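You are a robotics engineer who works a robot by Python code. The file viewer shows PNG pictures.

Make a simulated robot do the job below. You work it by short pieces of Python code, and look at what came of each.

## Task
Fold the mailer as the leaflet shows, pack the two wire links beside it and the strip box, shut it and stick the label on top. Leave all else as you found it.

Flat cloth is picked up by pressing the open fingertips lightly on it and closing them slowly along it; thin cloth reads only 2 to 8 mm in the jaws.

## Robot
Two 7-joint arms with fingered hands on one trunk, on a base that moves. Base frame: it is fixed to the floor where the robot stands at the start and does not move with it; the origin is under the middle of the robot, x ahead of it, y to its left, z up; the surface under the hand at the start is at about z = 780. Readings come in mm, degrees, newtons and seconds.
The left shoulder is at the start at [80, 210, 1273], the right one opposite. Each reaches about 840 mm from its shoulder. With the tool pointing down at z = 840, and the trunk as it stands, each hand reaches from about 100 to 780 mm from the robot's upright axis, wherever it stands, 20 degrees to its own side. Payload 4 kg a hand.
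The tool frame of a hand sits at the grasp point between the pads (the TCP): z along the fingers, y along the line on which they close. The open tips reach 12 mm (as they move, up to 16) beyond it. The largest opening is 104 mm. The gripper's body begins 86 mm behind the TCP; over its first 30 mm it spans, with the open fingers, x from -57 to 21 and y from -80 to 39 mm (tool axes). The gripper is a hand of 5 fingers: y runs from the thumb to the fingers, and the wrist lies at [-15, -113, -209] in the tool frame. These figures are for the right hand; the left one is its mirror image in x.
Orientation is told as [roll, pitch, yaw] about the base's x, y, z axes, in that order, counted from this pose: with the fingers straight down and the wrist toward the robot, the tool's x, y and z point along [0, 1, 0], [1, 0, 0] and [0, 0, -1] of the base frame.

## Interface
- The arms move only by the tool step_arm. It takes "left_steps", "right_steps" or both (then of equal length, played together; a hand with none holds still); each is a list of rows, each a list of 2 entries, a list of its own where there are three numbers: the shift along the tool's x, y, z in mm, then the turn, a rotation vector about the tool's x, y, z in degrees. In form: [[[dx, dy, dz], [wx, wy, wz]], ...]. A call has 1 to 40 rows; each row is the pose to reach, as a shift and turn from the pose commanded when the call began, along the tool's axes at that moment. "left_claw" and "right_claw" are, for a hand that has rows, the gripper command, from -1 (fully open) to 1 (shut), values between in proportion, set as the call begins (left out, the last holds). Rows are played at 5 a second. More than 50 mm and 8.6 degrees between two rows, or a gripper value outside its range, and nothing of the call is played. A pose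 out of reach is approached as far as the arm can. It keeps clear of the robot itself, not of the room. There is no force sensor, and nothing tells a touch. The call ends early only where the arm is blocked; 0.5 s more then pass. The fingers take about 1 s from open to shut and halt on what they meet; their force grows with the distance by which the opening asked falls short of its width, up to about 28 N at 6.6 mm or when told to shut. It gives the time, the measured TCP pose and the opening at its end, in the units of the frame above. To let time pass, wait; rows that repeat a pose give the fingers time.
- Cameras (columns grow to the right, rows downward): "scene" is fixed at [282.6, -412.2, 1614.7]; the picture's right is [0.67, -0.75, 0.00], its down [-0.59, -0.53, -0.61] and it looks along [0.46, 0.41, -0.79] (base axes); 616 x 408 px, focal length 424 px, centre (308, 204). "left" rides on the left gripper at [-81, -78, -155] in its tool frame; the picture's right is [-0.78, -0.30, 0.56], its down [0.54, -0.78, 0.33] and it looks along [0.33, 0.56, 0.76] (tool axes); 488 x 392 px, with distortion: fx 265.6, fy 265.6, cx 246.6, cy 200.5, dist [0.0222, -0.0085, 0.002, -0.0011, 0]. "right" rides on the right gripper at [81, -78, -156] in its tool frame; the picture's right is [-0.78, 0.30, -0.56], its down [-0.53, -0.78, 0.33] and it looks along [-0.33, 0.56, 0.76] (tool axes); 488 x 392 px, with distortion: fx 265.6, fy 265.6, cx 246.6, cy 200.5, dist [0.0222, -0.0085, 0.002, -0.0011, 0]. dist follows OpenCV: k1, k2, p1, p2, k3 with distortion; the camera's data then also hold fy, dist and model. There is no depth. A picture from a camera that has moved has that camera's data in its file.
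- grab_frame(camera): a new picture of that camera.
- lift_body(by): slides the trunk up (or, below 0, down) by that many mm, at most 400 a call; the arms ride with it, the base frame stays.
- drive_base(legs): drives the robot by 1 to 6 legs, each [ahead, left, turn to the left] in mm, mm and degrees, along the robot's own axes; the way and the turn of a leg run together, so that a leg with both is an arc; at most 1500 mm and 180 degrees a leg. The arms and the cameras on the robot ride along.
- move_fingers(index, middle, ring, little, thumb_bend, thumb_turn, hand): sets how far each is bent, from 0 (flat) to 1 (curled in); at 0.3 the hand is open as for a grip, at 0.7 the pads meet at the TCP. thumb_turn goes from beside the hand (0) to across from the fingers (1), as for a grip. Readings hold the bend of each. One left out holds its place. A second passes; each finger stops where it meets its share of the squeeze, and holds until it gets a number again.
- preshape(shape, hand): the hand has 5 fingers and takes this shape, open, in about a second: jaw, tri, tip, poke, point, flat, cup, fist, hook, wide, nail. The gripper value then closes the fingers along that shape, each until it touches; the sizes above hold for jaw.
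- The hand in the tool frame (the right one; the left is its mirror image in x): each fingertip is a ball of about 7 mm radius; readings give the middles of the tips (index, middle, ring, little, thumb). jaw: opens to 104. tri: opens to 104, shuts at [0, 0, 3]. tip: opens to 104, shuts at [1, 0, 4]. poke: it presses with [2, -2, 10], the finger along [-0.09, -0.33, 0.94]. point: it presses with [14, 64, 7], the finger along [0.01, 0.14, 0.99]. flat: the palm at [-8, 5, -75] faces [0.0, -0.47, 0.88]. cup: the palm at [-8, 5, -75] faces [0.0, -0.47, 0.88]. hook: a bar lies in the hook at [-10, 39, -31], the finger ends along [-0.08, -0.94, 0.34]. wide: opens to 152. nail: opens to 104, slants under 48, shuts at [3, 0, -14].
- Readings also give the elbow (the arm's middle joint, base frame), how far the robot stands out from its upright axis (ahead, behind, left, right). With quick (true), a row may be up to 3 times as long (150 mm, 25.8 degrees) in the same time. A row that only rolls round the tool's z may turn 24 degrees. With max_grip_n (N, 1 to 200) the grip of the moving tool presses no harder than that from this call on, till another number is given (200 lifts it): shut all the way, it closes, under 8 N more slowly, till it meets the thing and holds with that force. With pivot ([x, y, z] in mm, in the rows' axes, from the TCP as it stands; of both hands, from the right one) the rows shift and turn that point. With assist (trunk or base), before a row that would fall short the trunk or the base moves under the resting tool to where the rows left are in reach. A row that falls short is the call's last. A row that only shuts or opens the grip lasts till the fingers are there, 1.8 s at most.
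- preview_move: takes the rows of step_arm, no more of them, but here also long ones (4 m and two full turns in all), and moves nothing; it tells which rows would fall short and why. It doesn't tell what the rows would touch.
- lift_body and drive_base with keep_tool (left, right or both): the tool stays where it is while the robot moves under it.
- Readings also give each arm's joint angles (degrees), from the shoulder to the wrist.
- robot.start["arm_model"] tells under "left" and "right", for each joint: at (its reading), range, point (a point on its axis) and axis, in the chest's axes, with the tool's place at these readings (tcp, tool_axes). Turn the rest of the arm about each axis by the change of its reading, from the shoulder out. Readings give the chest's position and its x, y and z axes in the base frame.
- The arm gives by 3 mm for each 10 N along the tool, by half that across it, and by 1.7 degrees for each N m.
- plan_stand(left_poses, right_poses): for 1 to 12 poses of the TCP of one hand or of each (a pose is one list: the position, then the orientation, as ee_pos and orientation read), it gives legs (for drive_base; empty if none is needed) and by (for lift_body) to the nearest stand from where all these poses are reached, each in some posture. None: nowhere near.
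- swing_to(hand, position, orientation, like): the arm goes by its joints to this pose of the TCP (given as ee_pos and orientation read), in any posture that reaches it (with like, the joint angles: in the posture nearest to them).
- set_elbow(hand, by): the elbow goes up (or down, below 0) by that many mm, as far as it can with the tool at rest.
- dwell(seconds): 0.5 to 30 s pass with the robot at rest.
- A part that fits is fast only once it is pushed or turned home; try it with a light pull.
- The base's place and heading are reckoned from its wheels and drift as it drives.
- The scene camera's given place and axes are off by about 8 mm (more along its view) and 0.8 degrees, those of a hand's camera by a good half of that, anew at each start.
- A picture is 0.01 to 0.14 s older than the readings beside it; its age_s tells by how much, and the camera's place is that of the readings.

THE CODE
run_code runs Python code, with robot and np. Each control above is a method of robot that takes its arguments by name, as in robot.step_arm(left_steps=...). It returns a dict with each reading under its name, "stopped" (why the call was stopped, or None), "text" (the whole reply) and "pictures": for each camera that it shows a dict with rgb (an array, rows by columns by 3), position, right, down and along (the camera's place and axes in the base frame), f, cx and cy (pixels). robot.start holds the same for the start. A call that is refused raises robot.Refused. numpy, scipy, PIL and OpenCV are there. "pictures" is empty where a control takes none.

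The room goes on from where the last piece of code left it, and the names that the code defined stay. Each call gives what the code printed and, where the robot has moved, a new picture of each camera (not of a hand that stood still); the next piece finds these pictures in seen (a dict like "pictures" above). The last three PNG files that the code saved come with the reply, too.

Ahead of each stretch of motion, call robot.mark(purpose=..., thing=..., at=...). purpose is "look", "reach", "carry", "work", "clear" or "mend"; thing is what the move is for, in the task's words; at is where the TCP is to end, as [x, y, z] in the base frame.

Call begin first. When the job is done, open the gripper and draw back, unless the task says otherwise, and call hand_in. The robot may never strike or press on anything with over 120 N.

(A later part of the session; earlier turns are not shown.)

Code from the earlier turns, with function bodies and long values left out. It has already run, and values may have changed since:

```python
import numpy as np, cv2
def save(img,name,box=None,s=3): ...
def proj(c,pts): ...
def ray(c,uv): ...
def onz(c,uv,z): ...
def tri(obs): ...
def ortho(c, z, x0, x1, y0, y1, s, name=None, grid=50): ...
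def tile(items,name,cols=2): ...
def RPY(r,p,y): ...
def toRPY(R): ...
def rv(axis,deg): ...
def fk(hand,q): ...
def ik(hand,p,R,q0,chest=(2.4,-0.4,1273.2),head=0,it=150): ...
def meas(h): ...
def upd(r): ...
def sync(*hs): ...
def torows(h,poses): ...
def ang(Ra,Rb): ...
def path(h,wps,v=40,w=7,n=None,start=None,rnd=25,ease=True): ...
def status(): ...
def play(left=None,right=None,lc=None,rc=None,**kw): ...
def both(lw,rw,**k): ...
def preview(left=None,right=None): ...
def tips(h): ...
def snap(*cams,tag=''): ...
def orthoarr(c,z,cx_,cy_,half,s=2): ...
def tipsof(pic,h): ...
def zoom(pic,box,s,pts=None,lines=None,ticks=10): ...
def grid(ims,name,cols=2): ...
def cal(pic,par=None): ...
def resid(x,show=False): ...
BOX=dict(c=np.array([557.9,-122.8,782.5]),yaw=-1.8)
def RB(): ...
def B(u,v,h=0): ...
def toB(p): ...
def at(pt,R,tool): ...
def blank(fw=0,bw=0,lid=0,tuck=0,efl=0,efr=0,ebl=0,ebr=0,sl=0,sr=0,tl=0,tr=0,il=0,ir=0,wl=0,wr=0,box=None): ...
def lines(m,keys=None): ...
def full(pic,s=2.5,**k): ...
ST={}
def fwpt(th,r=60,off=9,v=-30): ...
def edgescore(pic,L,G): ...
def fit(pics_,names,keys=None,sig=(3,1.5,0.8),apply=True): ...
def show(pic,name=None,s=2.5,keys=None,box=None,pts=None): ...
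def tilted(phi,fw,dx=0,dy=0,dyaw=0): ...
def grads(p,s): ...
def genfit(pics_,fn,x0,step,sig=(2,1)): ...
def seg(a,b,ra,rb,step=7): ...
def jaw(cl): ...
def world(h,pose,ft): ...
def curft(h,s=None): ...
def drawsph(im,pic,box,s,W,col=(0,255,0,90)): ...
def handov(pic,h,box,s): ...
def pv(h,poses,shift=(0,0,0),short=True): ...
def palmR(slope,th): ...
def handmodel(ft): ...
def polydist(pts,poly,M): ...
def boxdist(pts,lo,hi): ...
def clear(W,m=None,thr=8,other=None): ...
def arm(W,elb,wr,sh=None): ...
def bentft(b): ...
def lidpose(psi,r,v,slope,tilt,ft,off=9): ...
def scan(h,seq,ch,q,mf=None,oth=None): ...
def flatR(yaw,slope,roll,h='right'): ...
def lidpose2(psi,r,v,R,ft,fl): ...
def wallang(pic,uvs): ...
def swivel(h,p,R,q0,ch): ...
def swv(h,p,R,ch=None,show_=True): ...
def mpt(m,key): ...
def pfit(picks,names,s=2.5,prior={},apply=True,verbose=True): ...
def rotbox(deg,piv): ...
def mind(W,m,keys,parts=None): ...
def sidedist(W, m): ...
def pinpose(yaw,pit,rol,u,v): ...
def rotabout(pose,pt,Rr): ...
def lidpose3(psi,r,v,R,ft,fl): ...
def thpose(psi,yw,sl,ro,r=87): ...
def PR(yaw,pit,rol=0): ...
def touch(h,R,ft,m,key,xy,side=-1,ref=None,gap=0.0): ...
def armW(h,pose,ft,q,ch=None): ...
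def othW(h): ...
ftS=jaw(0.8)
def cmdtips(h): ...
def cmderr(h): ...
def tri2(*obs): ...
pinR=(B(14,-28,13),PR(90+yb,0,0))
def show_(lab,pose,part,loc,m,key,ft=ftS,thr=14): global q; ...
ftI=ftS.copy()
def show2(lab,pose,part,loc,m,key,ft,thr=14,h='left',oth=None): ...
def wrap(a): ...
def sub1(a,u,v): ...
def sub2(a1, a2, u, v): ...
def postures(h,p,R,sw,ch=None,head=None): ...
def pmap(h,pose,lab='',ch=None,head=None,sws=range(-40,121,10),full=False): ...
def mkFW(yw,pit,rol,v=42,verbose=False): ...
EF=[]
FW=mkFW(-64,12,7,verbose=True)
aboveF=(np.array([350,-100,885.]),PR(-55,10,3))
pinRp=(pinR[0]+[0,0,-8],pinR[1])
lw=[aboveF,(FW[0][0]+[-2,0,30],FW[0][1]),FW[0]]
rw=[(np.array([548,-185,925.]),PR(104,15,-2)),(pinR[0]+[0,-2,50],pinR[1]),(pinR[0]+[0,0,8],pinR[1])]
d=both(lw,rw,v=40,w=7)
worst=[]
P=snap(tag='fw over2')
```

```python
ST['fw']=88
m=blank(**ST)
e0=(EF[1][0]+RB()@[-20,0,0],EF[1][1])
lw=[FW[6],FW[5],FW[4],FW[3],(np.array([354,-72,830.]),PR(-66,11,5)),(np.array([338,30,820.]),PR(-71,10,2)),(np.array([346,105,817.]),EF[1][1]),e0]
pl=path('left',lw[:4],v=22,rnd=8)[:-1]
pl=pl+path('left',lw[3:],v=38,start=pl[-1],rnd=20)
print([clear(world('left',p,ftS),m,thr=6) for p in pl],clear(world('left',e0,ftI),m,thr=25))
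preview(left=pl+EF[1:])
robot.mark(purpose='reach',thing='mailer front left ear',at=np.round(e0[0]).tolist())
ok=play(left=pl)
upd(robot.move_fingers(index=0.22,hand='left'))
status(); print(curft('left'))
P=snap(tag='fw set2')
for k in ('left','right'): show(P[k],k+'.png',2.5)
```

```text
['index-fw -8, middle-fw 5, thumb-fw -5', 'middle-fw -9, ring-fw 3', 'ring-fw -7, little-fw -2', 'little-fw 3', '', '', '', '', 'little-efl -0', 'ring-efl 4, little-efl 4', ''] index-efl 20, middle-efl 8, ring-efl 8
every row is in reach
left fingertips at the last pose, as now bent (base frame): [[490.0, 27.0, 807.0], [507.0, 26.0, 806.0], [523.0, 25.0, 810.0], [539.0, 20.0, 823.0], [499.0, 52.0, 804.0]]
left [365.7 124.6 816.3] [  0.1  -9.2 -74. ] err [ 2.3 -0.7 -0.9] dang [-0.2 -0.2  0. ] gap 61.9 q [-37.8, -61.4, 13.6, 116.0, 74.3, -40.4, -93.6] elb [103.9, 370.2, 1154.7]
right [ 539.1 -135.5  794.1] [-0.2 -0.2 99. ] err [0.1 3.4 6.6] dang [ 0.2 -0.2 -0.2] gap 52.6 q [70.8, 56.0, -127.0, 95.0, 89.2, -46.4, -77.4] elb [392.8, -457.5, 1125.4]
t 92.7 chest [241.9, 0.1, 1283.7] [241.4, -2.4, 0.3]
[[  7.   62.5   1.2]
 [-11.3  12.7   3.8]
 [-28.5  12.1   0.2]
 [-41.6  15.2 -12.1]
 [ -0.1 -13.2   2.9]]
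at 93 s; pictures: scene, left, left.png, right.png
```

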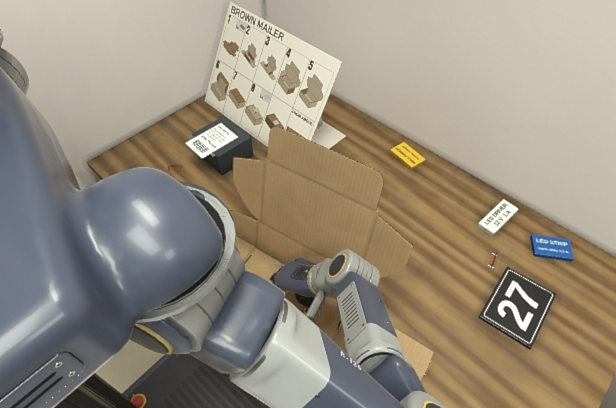

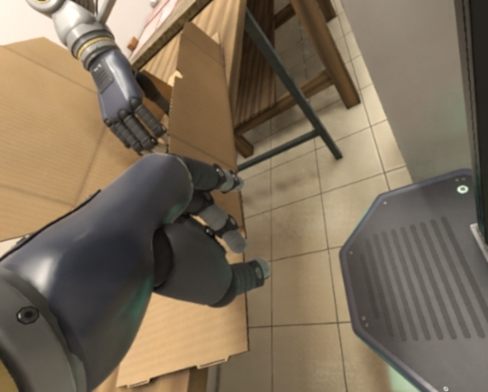

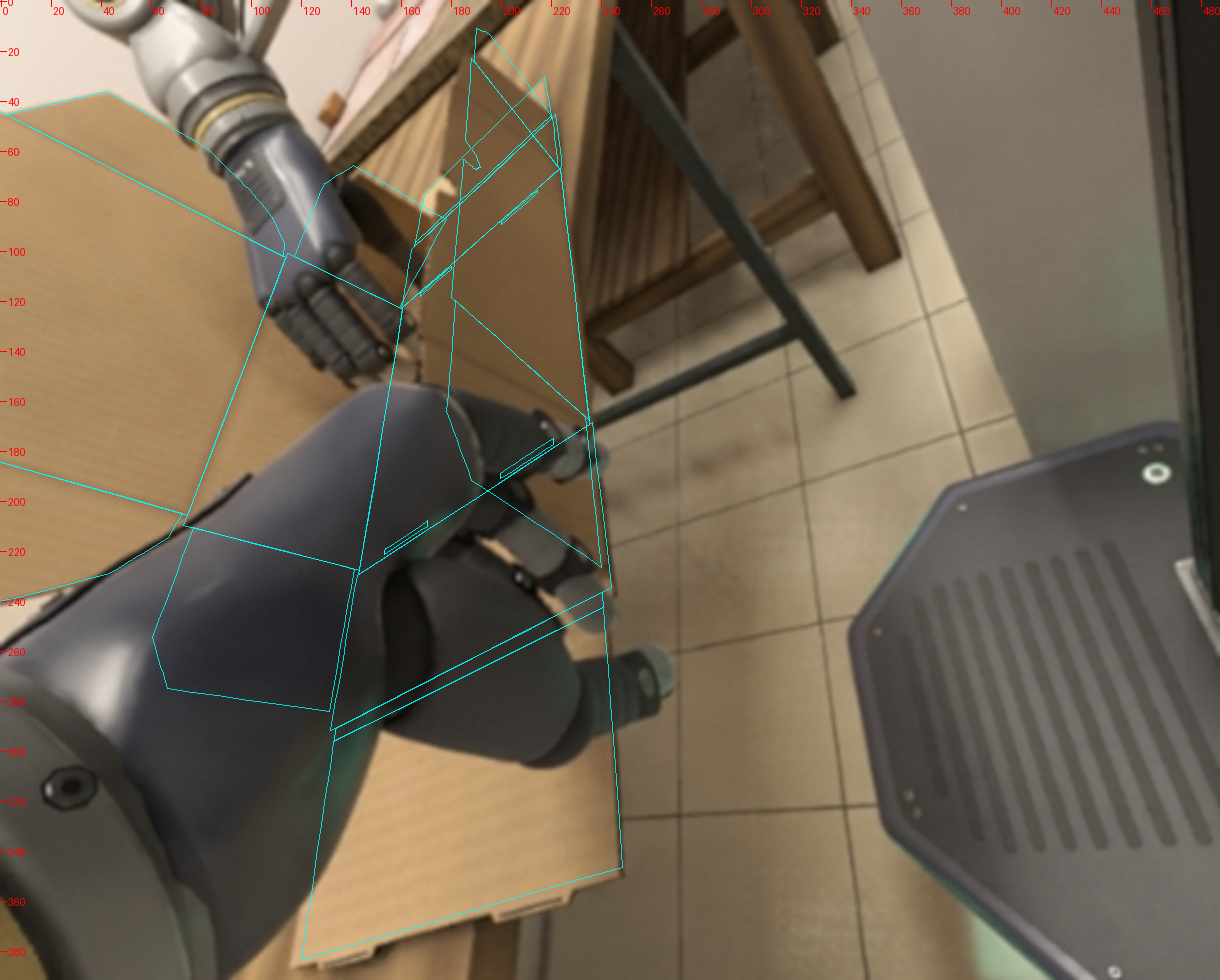

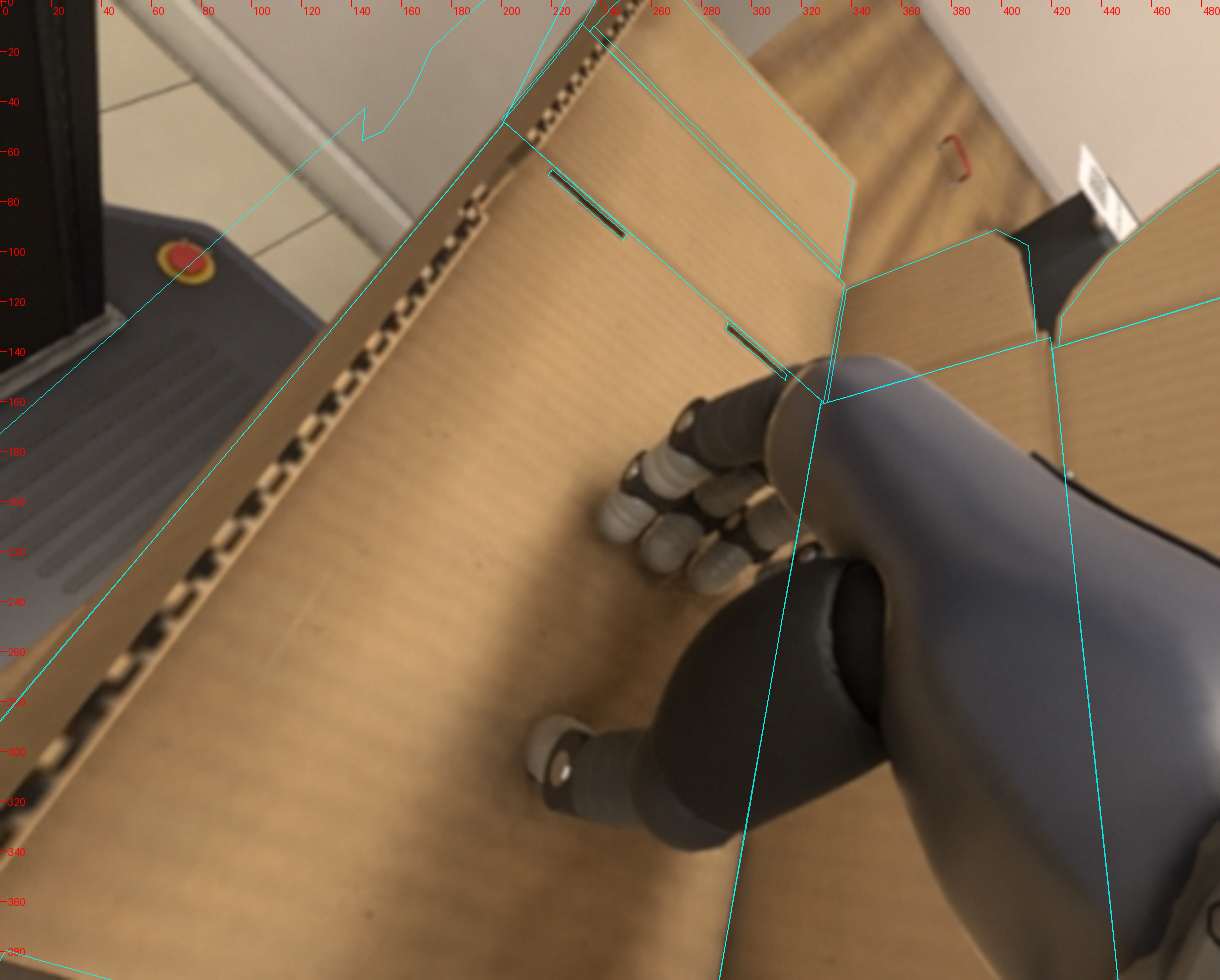

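```python
pfit([(P['right'],{'slot1-1':(588,205),'slot11':(758,349),('il',2):(857,180),('fw',7):(522,160)}),
      (P['left'],{('fw',7):(422,352),('fw',2):(437,178),('il',1):(624,876),('il',2):(290,967)})],['x','y','yaw','fw'])
ftI=curft('left')
WR=othW('right')
PB=[]
for a in (122,110,98,86,76):
    m=blank(**{**ST,'fw':a})
    pose,part,loc=touch('left',PR(-92,9,0),ftI,m,'fw',(-70,112),side=1,ref=ftI[0])
    PB.append(pose);show2('fw%d'%a,pose,part,loc,m,'fw',ftI,oth=WR,thr=20)
show(P['right'],'right.png')
```

```text
c [ 518.99 -111.96  782.5 ] yaw 8.9 tilt [0 0] {'fw': 108.7, 'bw': 75.0, 'lid': 2.0, 'wr': 1.0, 'ebr': 83.0}
rms 26.35 [('right', ('fw', 7), [73.7, -74.9]), ('left', ('fw', 7), [-5.0, -0.6]), ('left', ('fw', 2), [-1.4, 3.1]), ('left', ('il', 2), [4.1, -1.1])]
fw122 [479.  55. 823.] index [-89. 121.   9.] next 20 wr [ 499.  199. 1012.] index-efl 3
fw110 [463.  53. 835.] index [-90. 121.   8.] next 20 wr [ 483.  197. 1023.] index-efl 3
fw98 [445.  50. 842.] index [-84. 118.   9.] next 20 wr [ 465.  194. 1031.] index-efl 4
fw86 [429.  48. 844.] index [-70. 112.   8.] next 22 wr [ 449.  191. 1033.] index-efl 5, thumb-efl 19
fw76 [417.  46. 844.] index [-70. 112.   8.] next 24 wr [ 437.  189. 1033.] index-efl 7, thumb-efl 16
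at 93 s; pictures: right.png
```

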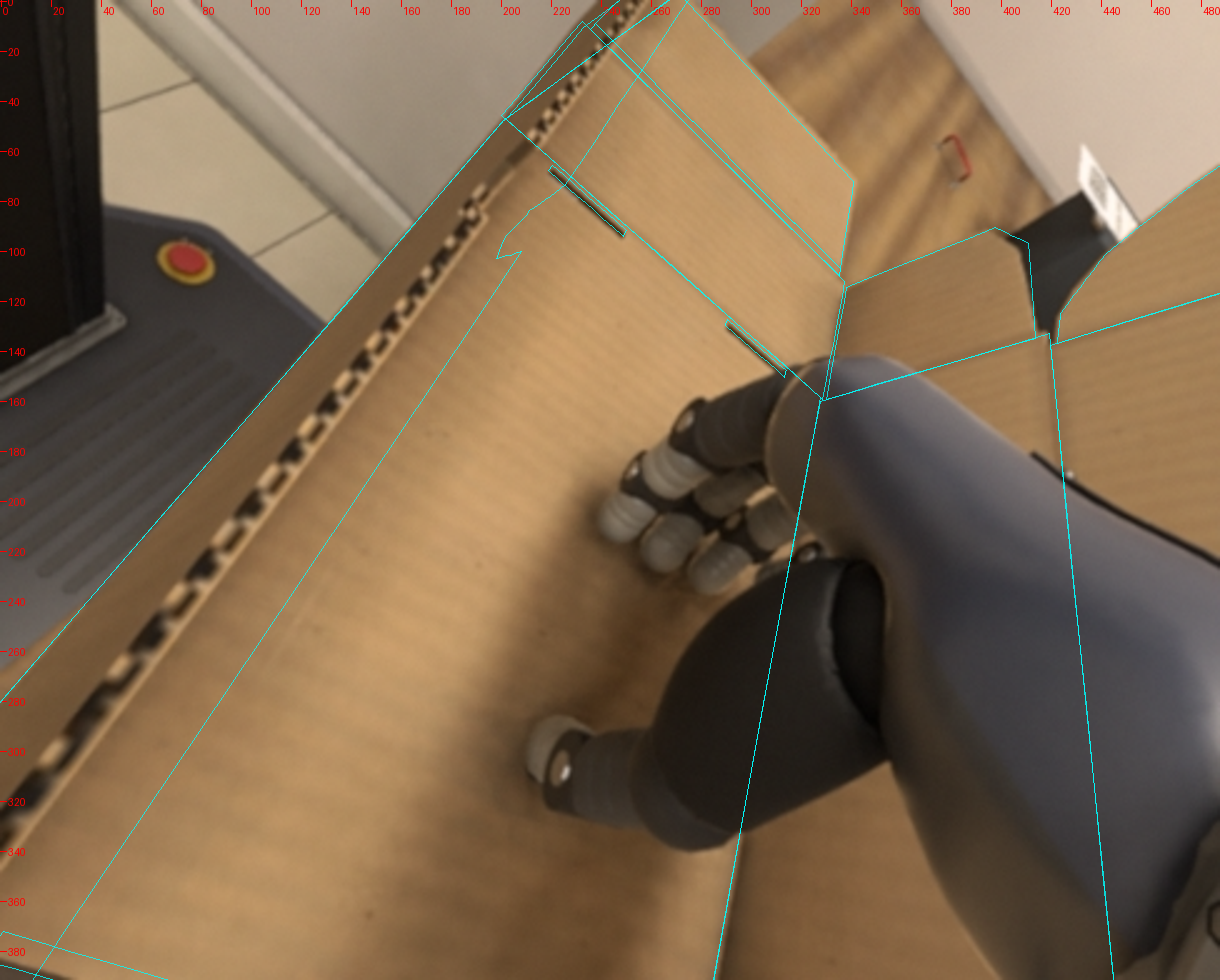

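```python
pfit([(P['right'],{'slot1-1':(588,205),'slot11':(758,349),('il',2):(857,180),('fw',2):(478,208),('fw',6):(532,140)}),
      (P['left'],{('fw',2):(441,178),('il',1):(624,876),('base',1):(590,425)})],['x','y','yaw','fw'])
show(P['right'],'right.png');show(P['left'],'left.png')
```

```text
c [ 519.66 -112.24  782.5 ] yaw 9.1 tilt [0 0] {'fw': 102.1, 'bw': 75.0, 'lid': 2.0, 'wr': 1.0, 'ebr': 83.0}
rms 1.02 [('left', ('fw', 2), [0.1, -3.1])]
at 93 s; pictures: right.png, left.png
```

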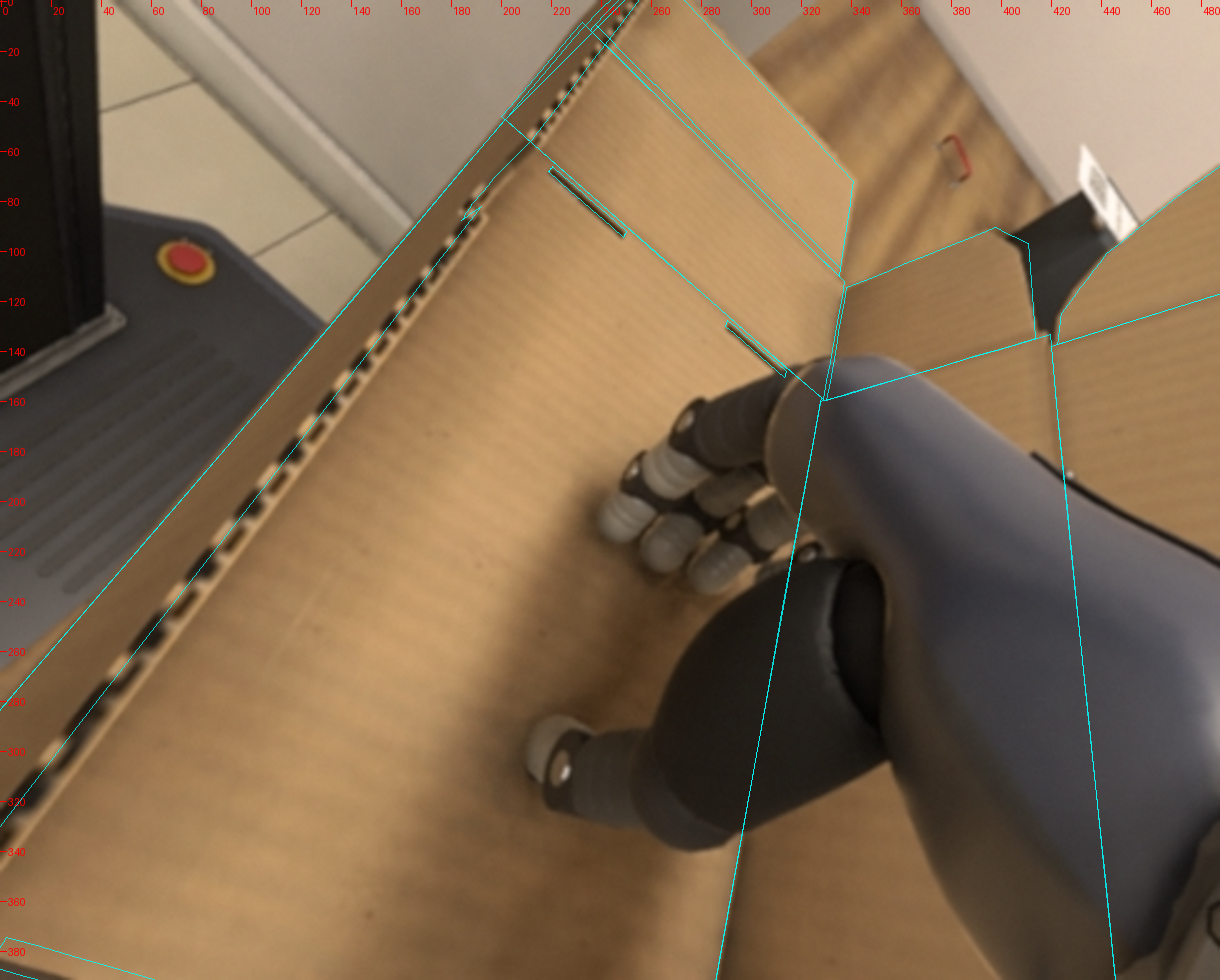

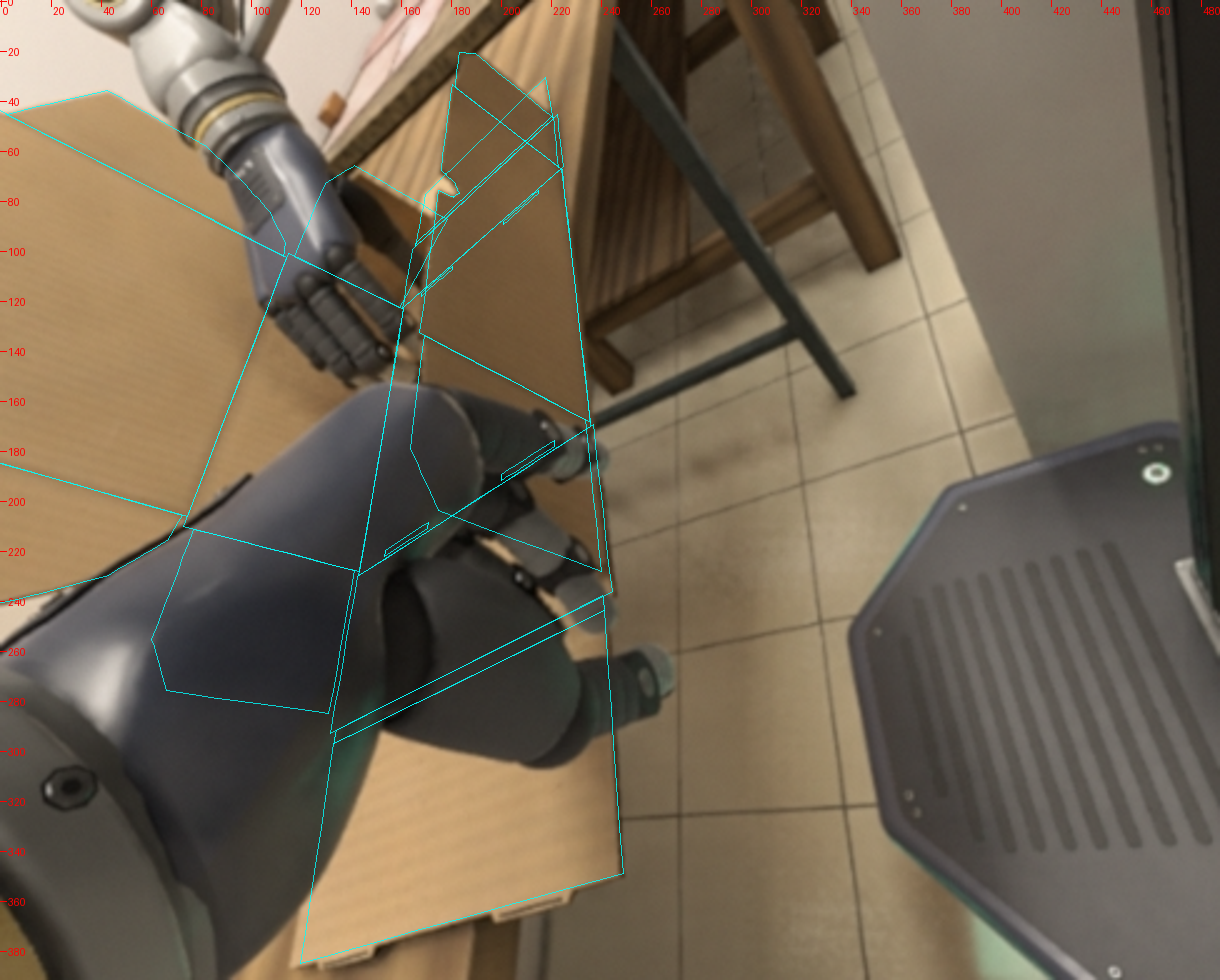

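```python
PB=[]
for a in (113,102,90,80,71):
    m=blank(**{**ST,'fw':a})
    pose,part,loc=touch('left',PR(-86,9,0),ftI,m,'fw',(-72,112),side=1,ref=ftI[0])
    PB.append(pose);show2('fw%d'%a,pose,part,loc,m,'fw',ftI,oth=WR,thr=6)
EF=[]
for a,r,yw,hh in ((0,62,-76,33),(22,62,-77,33),(45,63,-79,33),(68,64,-83,33),(90,65,-88,33),(110,67,-93,33),(128,69,-98,32)):
    m=blank(**{**ST,'fw':89,'efl':a})
    pose,part,loc=touch('left',PR(yw,6,0),ftI,m,'efl',(-hh,r),ref=ftI[0])
    EF.append(pose);show2('efl%d'%a,pose,part,loc,m,'efl',ftI,oth=WR,thr=9)
R1=PB[0][1]
up1=(np.array([380,105,888.]),PR(-80,9,0)); up2=(np.array([452,62,890.]),R1)
pa=path('left',[up1,up2,(PB[0][0]+[2,0,6],R1)],v=36,rnd=22)
m=blank(**ST);print([clear(world('left',p,ftI),m,thr=6,other=WR) for p in pa])
pb=path('left',PB[1:],v=14,start=pa[-1],rnd=6)
o1=(PB[-1][0]+[16,4,18],R1); o2=(PB[-1][0]+[10,35,48],PR(-84,8,0)); o3=(np.array([372,132,872.]),PR(-78,7,0))
e0=(EF[0][0]+RB()@[-22,2,0],EF[0][1])
pc=path('left',[o1,o2,o3,(e0[0]+[-3,2,22],e0[1]),e0],v=34,start=pb[-1],rnd=14)
m=blank(**{**ST,'fw':88});print([clear(world('left',p,ftI),m,thr=6,other=WR) for p in pc])
print(len(pa),len(pb),len(pc));preview(left=pa+pb+pc+EF)
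```

```text
fw113 [462.  54. 834.] index [-92. 121.   8.] next 19 wr [ 467.  199. 1023.] index-efl 3
fw102 [446.  51. 842.] index [-86. 118.   9.] next 19 wr [ 451.  196. 1031.] index-efl 4
fw90 [428.  48. 846.] index [-86. 118.   9.] next 20 wr [ 433.  193. 1035.] index-efl 4
fw80 [416.  46. 846.] index [-72. 112.   8.] next 22 wr [ 420.  191. 1035.] index-efl 6
fw71 [404.  45. 845.] index [-72. 112.   8.] next 24 wr [ 409.  190. 1034.] 
efl0 [356. 117. 809.] ring [-57.  91.  -7.] next 10 wr [ 338.  251. 1005.] 
efl22 [405. 126. 810.] middle [-54.  89.  -9.] next 7 wr [ 389.  261. 1006.] 
efl45 [439. 119. 811.] index [-33.  63.  -8.] next 3 wr [ 428.  253. 1007.] 
efl68 [464. 103. 811.] index [-33.  64.  -9.] next 11 wr [ 462.  238. 1007.] 
efl90 [482.  81. 811.] index [-33.  65.  -9.] next 17 wr [ 492.  216. 1007.] 
efl110 [492.  58. 811.] index [-33.  67.  -8.] next 22 wr [ 514.  191. 1007.] 
efl128 [494.  35. 810.] index [-32.  69.  -8.] next 25 wr [ 528.  166. 1006.] 
['', '', '', '', '', '', '', '']
['index-fw -7, index-efl 5, thumb-efl 4', '', '', '', '', '', '', '']
8 6 8
every row is in reach
left fingertips at the last pose, as now bent (base frame): [[480.0, -26.0, 816.0], [505.0, 21.0, 807.0], [522.0, 18.0, 811.0], [536.0, 15.0, 824.0], [498.0, 47.0, 806.0]]
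at 93 s; pictures: scene
```

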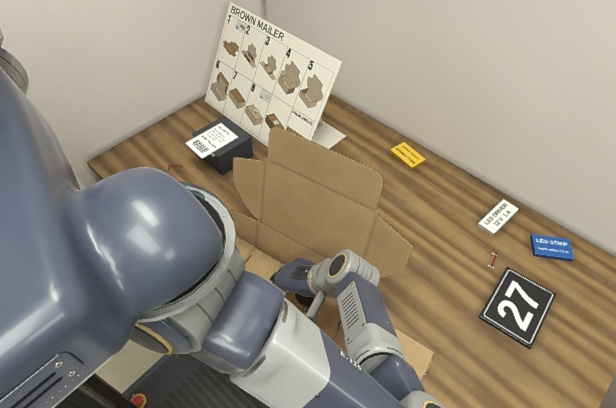

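```python
EF=[]
for a,r,yw,hh in ((0,66,-58,32),(22,66,-63,32),(45,66,-72,32),(68,66,-81,33),(90,66,-88,33),(110,67,-93,33),(128,69,-98,32)):
    m=blank(**{**ST,'fw':89,'efl':a})
    pose,part,loc=touch('left',PR(yw,8,0),ftI,m,'efl',(-hh,r),ref=ftI[0])
    EF.append(pose);show2('efl%d'%a,pose,part,loc,m,'efl',ftI,oth=WR,thr=9)
o3=(np.array([366,126,872.]),PR(-68,8,0))
e0=(EF[0][0]+RB()@[-18,0,0],EF[0][1])
pc=path('left',[o1,o2,o3,(e0[0]+[-3,2,22],e0[1]),e0],v=34,start=pb[-1],rnd=14)
m=blank(**{**ST,'fw':88});print([clear(world('left',p,ftI),m,thr=6,other=WR) for p in pc])
t=robot.preview_move(left_steps=torows('left',pa+pb+pc+EF))['text'];print(t[:200])
if t.startswith('every'):
    robot.mark(purpose='mend',thing='mailer front wall',at=np.round(e0[0]).tolist())
    ok=play(left=pa+pb+pc)
    status()
    P=snap(tag='fw pulled')
    ST['fw']=88
    for k in ('left','right'): show(P[k],k+'.png',2.5)
```

```text
efl0 [364. 120. 807.] middle [-53.  93.  -5.] next 5 wr [302. 247. 998.] 
efl22 [398. 125. 807.] index [-32.  66.  -8.] next 3 wr [348. 257. 999.] 
efl45 [433. 120. 808.] index [-32.  66.  -8.] next 8 wr [404. 259. 999.] 
efl68 [463. 104. 809.] index [-33.  66.  -8.] next 13 wr [ 456.  246. 1000.] 
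efl90 [483.  81. 809.] index [-33.  66.  -9.] next 18 wr [ 493.  223. 1000.] 
efl110 [492.  57. 809.] index [-33.  67.  -8.] next 23 wr [ 514.  197. 1000.] 
efl128 [494.  35. 808.] index [-32.  69.  -8.] next 25 wr [528. 172. 999.] 
['index-fw -7, index-efl 5, thumb-efl 4', '', '', '', '', '', '', '']
every row is in reach
left fingertips at the last pose, as now bent (base frame): [[481.0, -26.0, 816.0], [505.0, 21.0, 806.0], [522.0, 18.0, 810.0], [536.0, 16.0, 822.0], [498.0, 47.0, 803.0]]
left [347.1 117.5 804.9] [  0.1  -8.2 -58. ] err [ 1.2  0.7 -1.9] dang [-0.1 -0.2  0. ] gap 68.3 q [2.1, -63.9, 8.7, 114.4, 69.0, -51.3, -109.6] elb [44.3, 194.9, 1168.1]
right [ 538.9 -135.8  795.7] [ 0.  -0.2 98.9] err [-0.1  3.1  8.2] dang [ 0.2  0.  -0.3] gap 52.0 q [70.8, 56.1, -127.0, 95.0, 89.0, -46.5, -77.1] elb [392.8, -457.5, 1125.4]
t 97.7 chest [242.0, -1.2, 1283.5] [241.4, -2.4, 0.3]
at 98 s; pictures: scene, left, left.png, right.png
```

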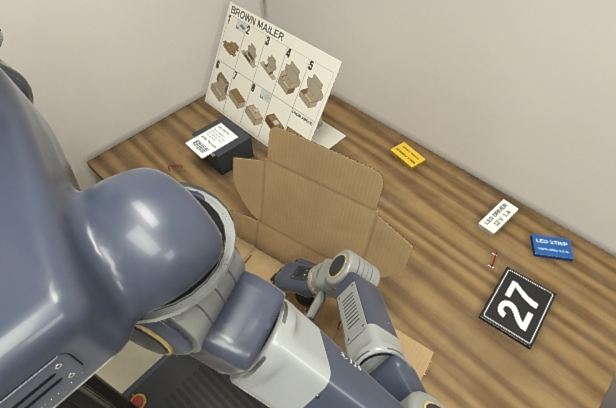

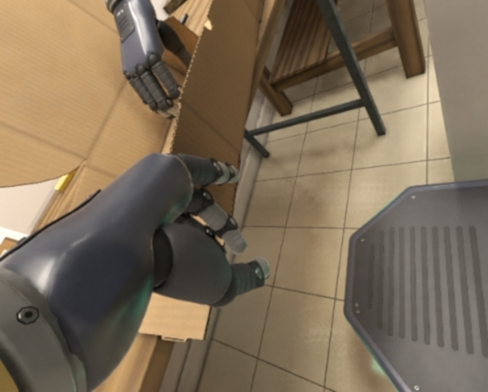

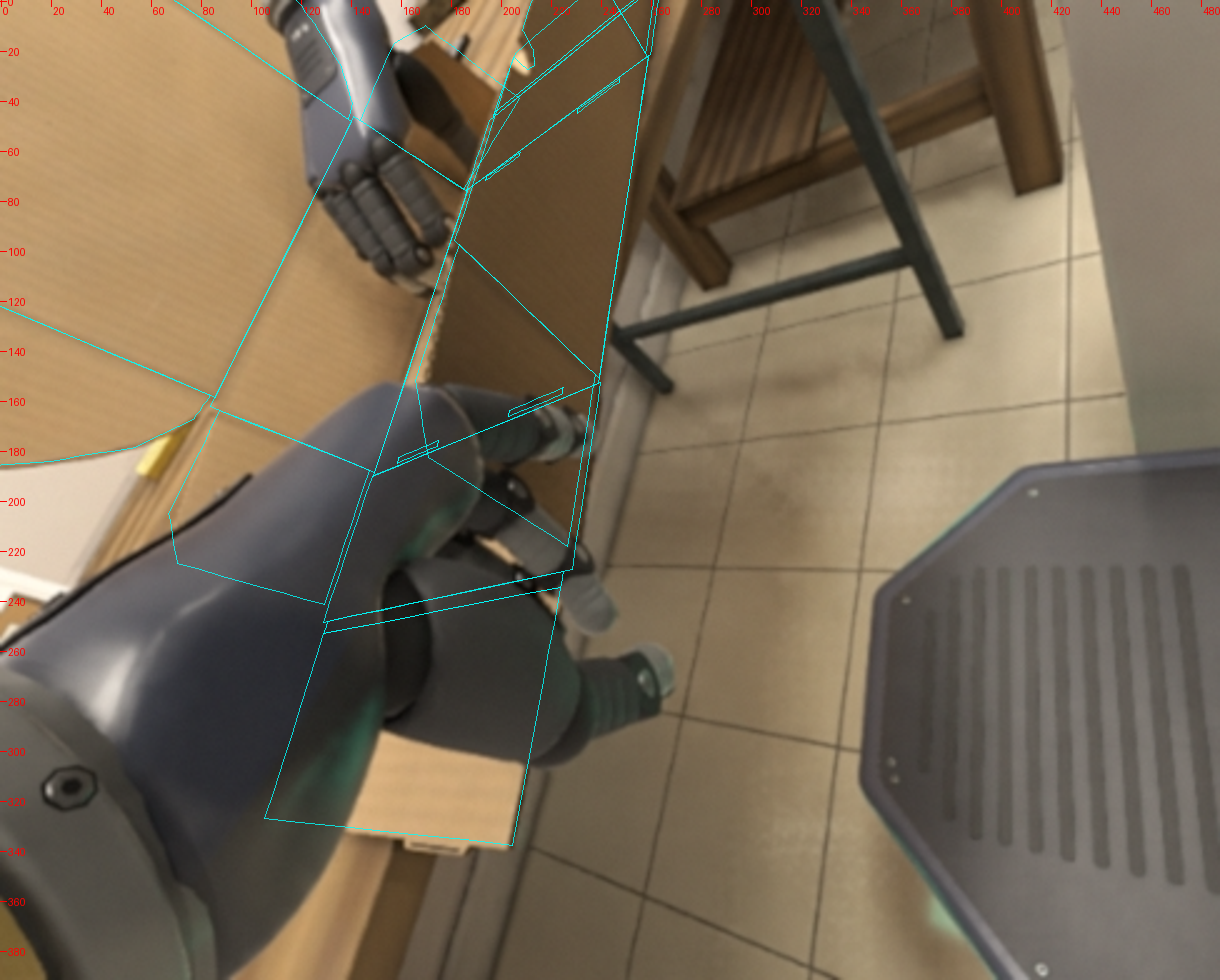

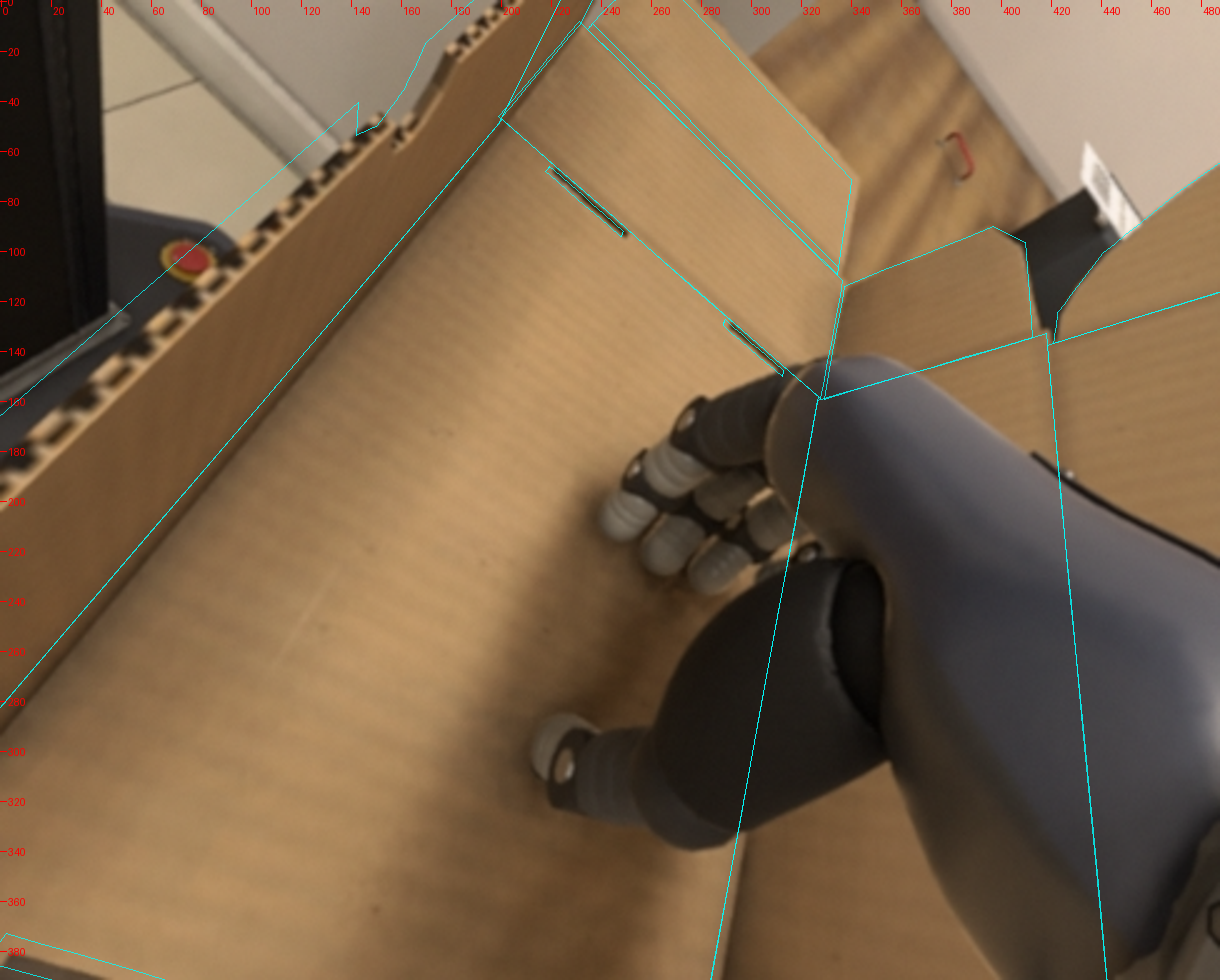

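```python
ST['fw']=90
robot.mark(purpose='work',thing='mailer front left ear',at=np.round(EF[-1][0]).tolist())
ok=play(left=path('left',EF,v=18,rnd=10))
status();print(curft('left'))
P=snap(tag='efl over')
ST['efl']=127
for k in ('left','right'): show(P[k],k+'.png',2.5)
```

```text
left [496.5  41.9 812.2] [  0.5  -8.9 -97.2] err [2.5 7.2 4.2] dang [-1.  -0.4  0.9] gap 68.9 q [-22.3, -14.4, 10.7, 101.0, 48.5, -84.3, -89.6] elb [233.2, 239.1, 999.2]
right [ 539.6 -137.4  797.3] [-0.5 -0.3 99. ] err [0.6 1.5 9.8] dang [ 0.4 -0.4 -0.2] gap 61.8 q [71.4, 56.3, -126.8, 95.1, 89.6, -46.8, -78.1] elb [390.2, -458.1, 1126.3]
t 101.0 chest [241.4, 2.9, 1282.4] [241.4, -2.3, 0.3]
[[  8.5  69.4  -3.2]
 [ -9.8   5.    1.4]
 [-27.    4.1  -1.4]
 [-41.6  15.2 -12.1]
 [ -0.1 -13.2   2.9]]
at 101 s; pictures: scene, right, left, left.png, right.png
```

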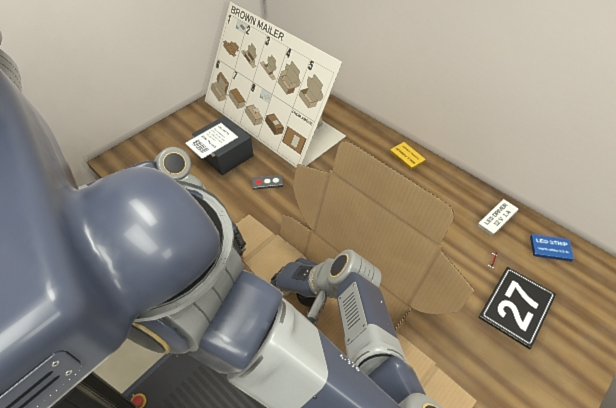

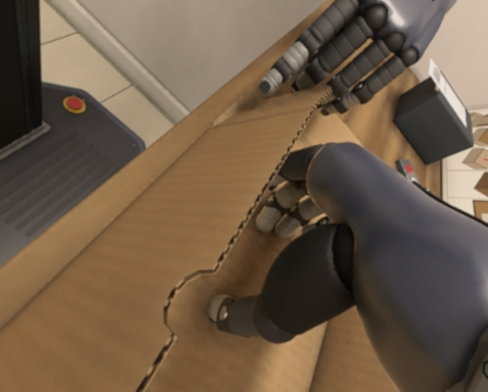

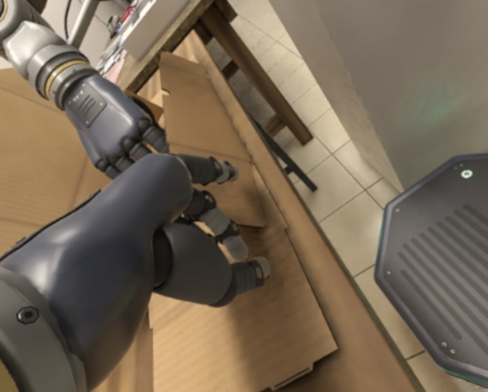

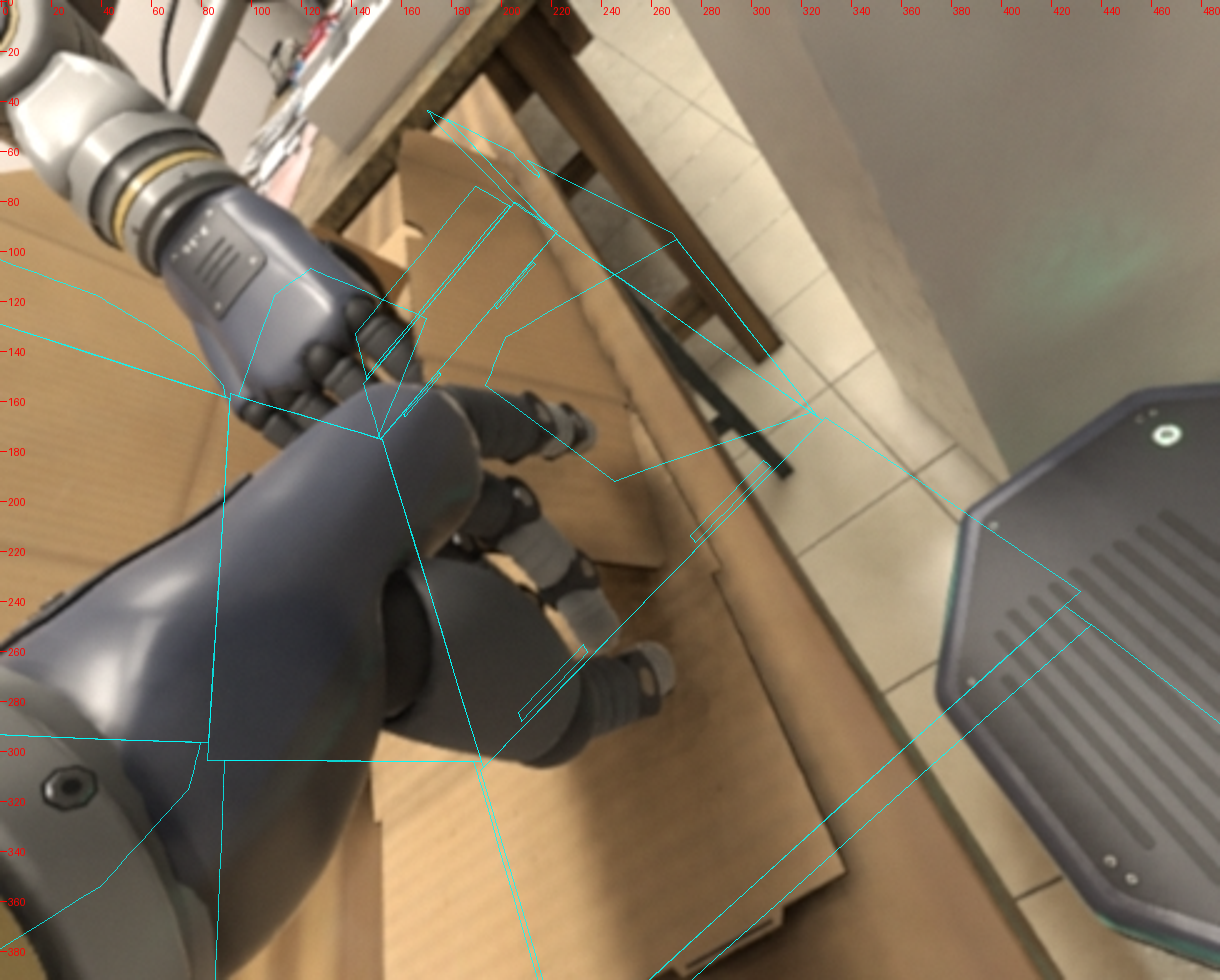

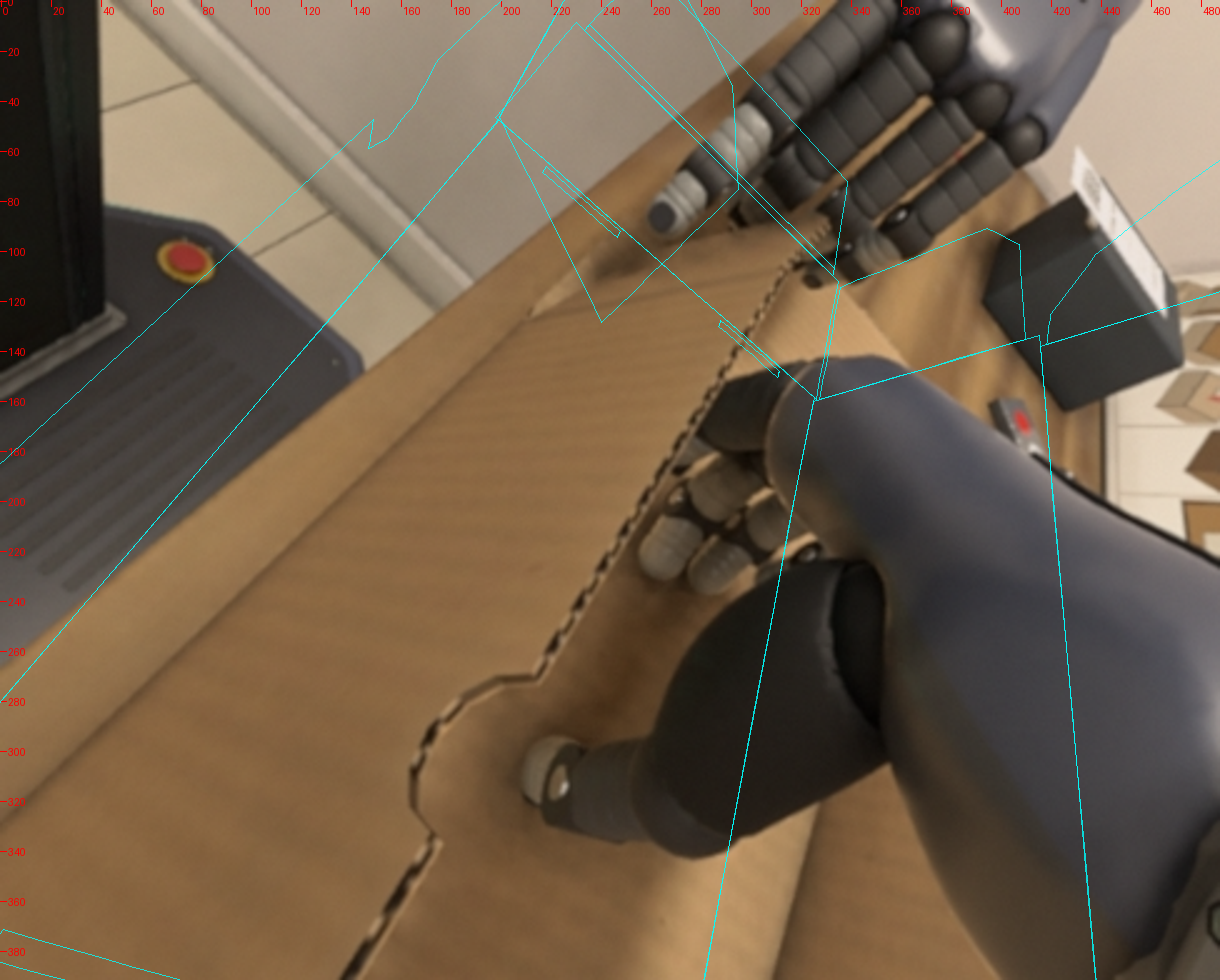

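```python
full(P['scene']).save('scene.png');full(P['left']).save('left.png')
BOX['c']=np.array([555,-170,782.5]);BOX['yaw']=-8;ST.update(fw=120,efl=0)
pfit([(P['right'],{('fw',2):(437,840),('fw',6):(540,680),('base',1):(527,318)}),
      (P['left'],{('il',1):(846,872),('sl',1):(720,568),('efl',1):(662,566)})],['x','y','yaw','fw','efl'])
show(P['right'],'right.png')
```

```text
c [ 555.96 -198.72  782.5 ] yaw -0.5 tilt [0 0] {'fw': 115.4, 'bw': 75.0, 'lid': 2.0, 'wr': 1.0, 'ebr': 83.0, 'efl': 7.4}
rms 3.17 [('right', ('fw', 6), [-2.6, 0.6]), ('right', ('base', 1), [-2.7, 6.5]), ('left', ('efl', 1), [6.7, 1.4])]
at 101 s; pictures: scene.png, left.png, right.png
```

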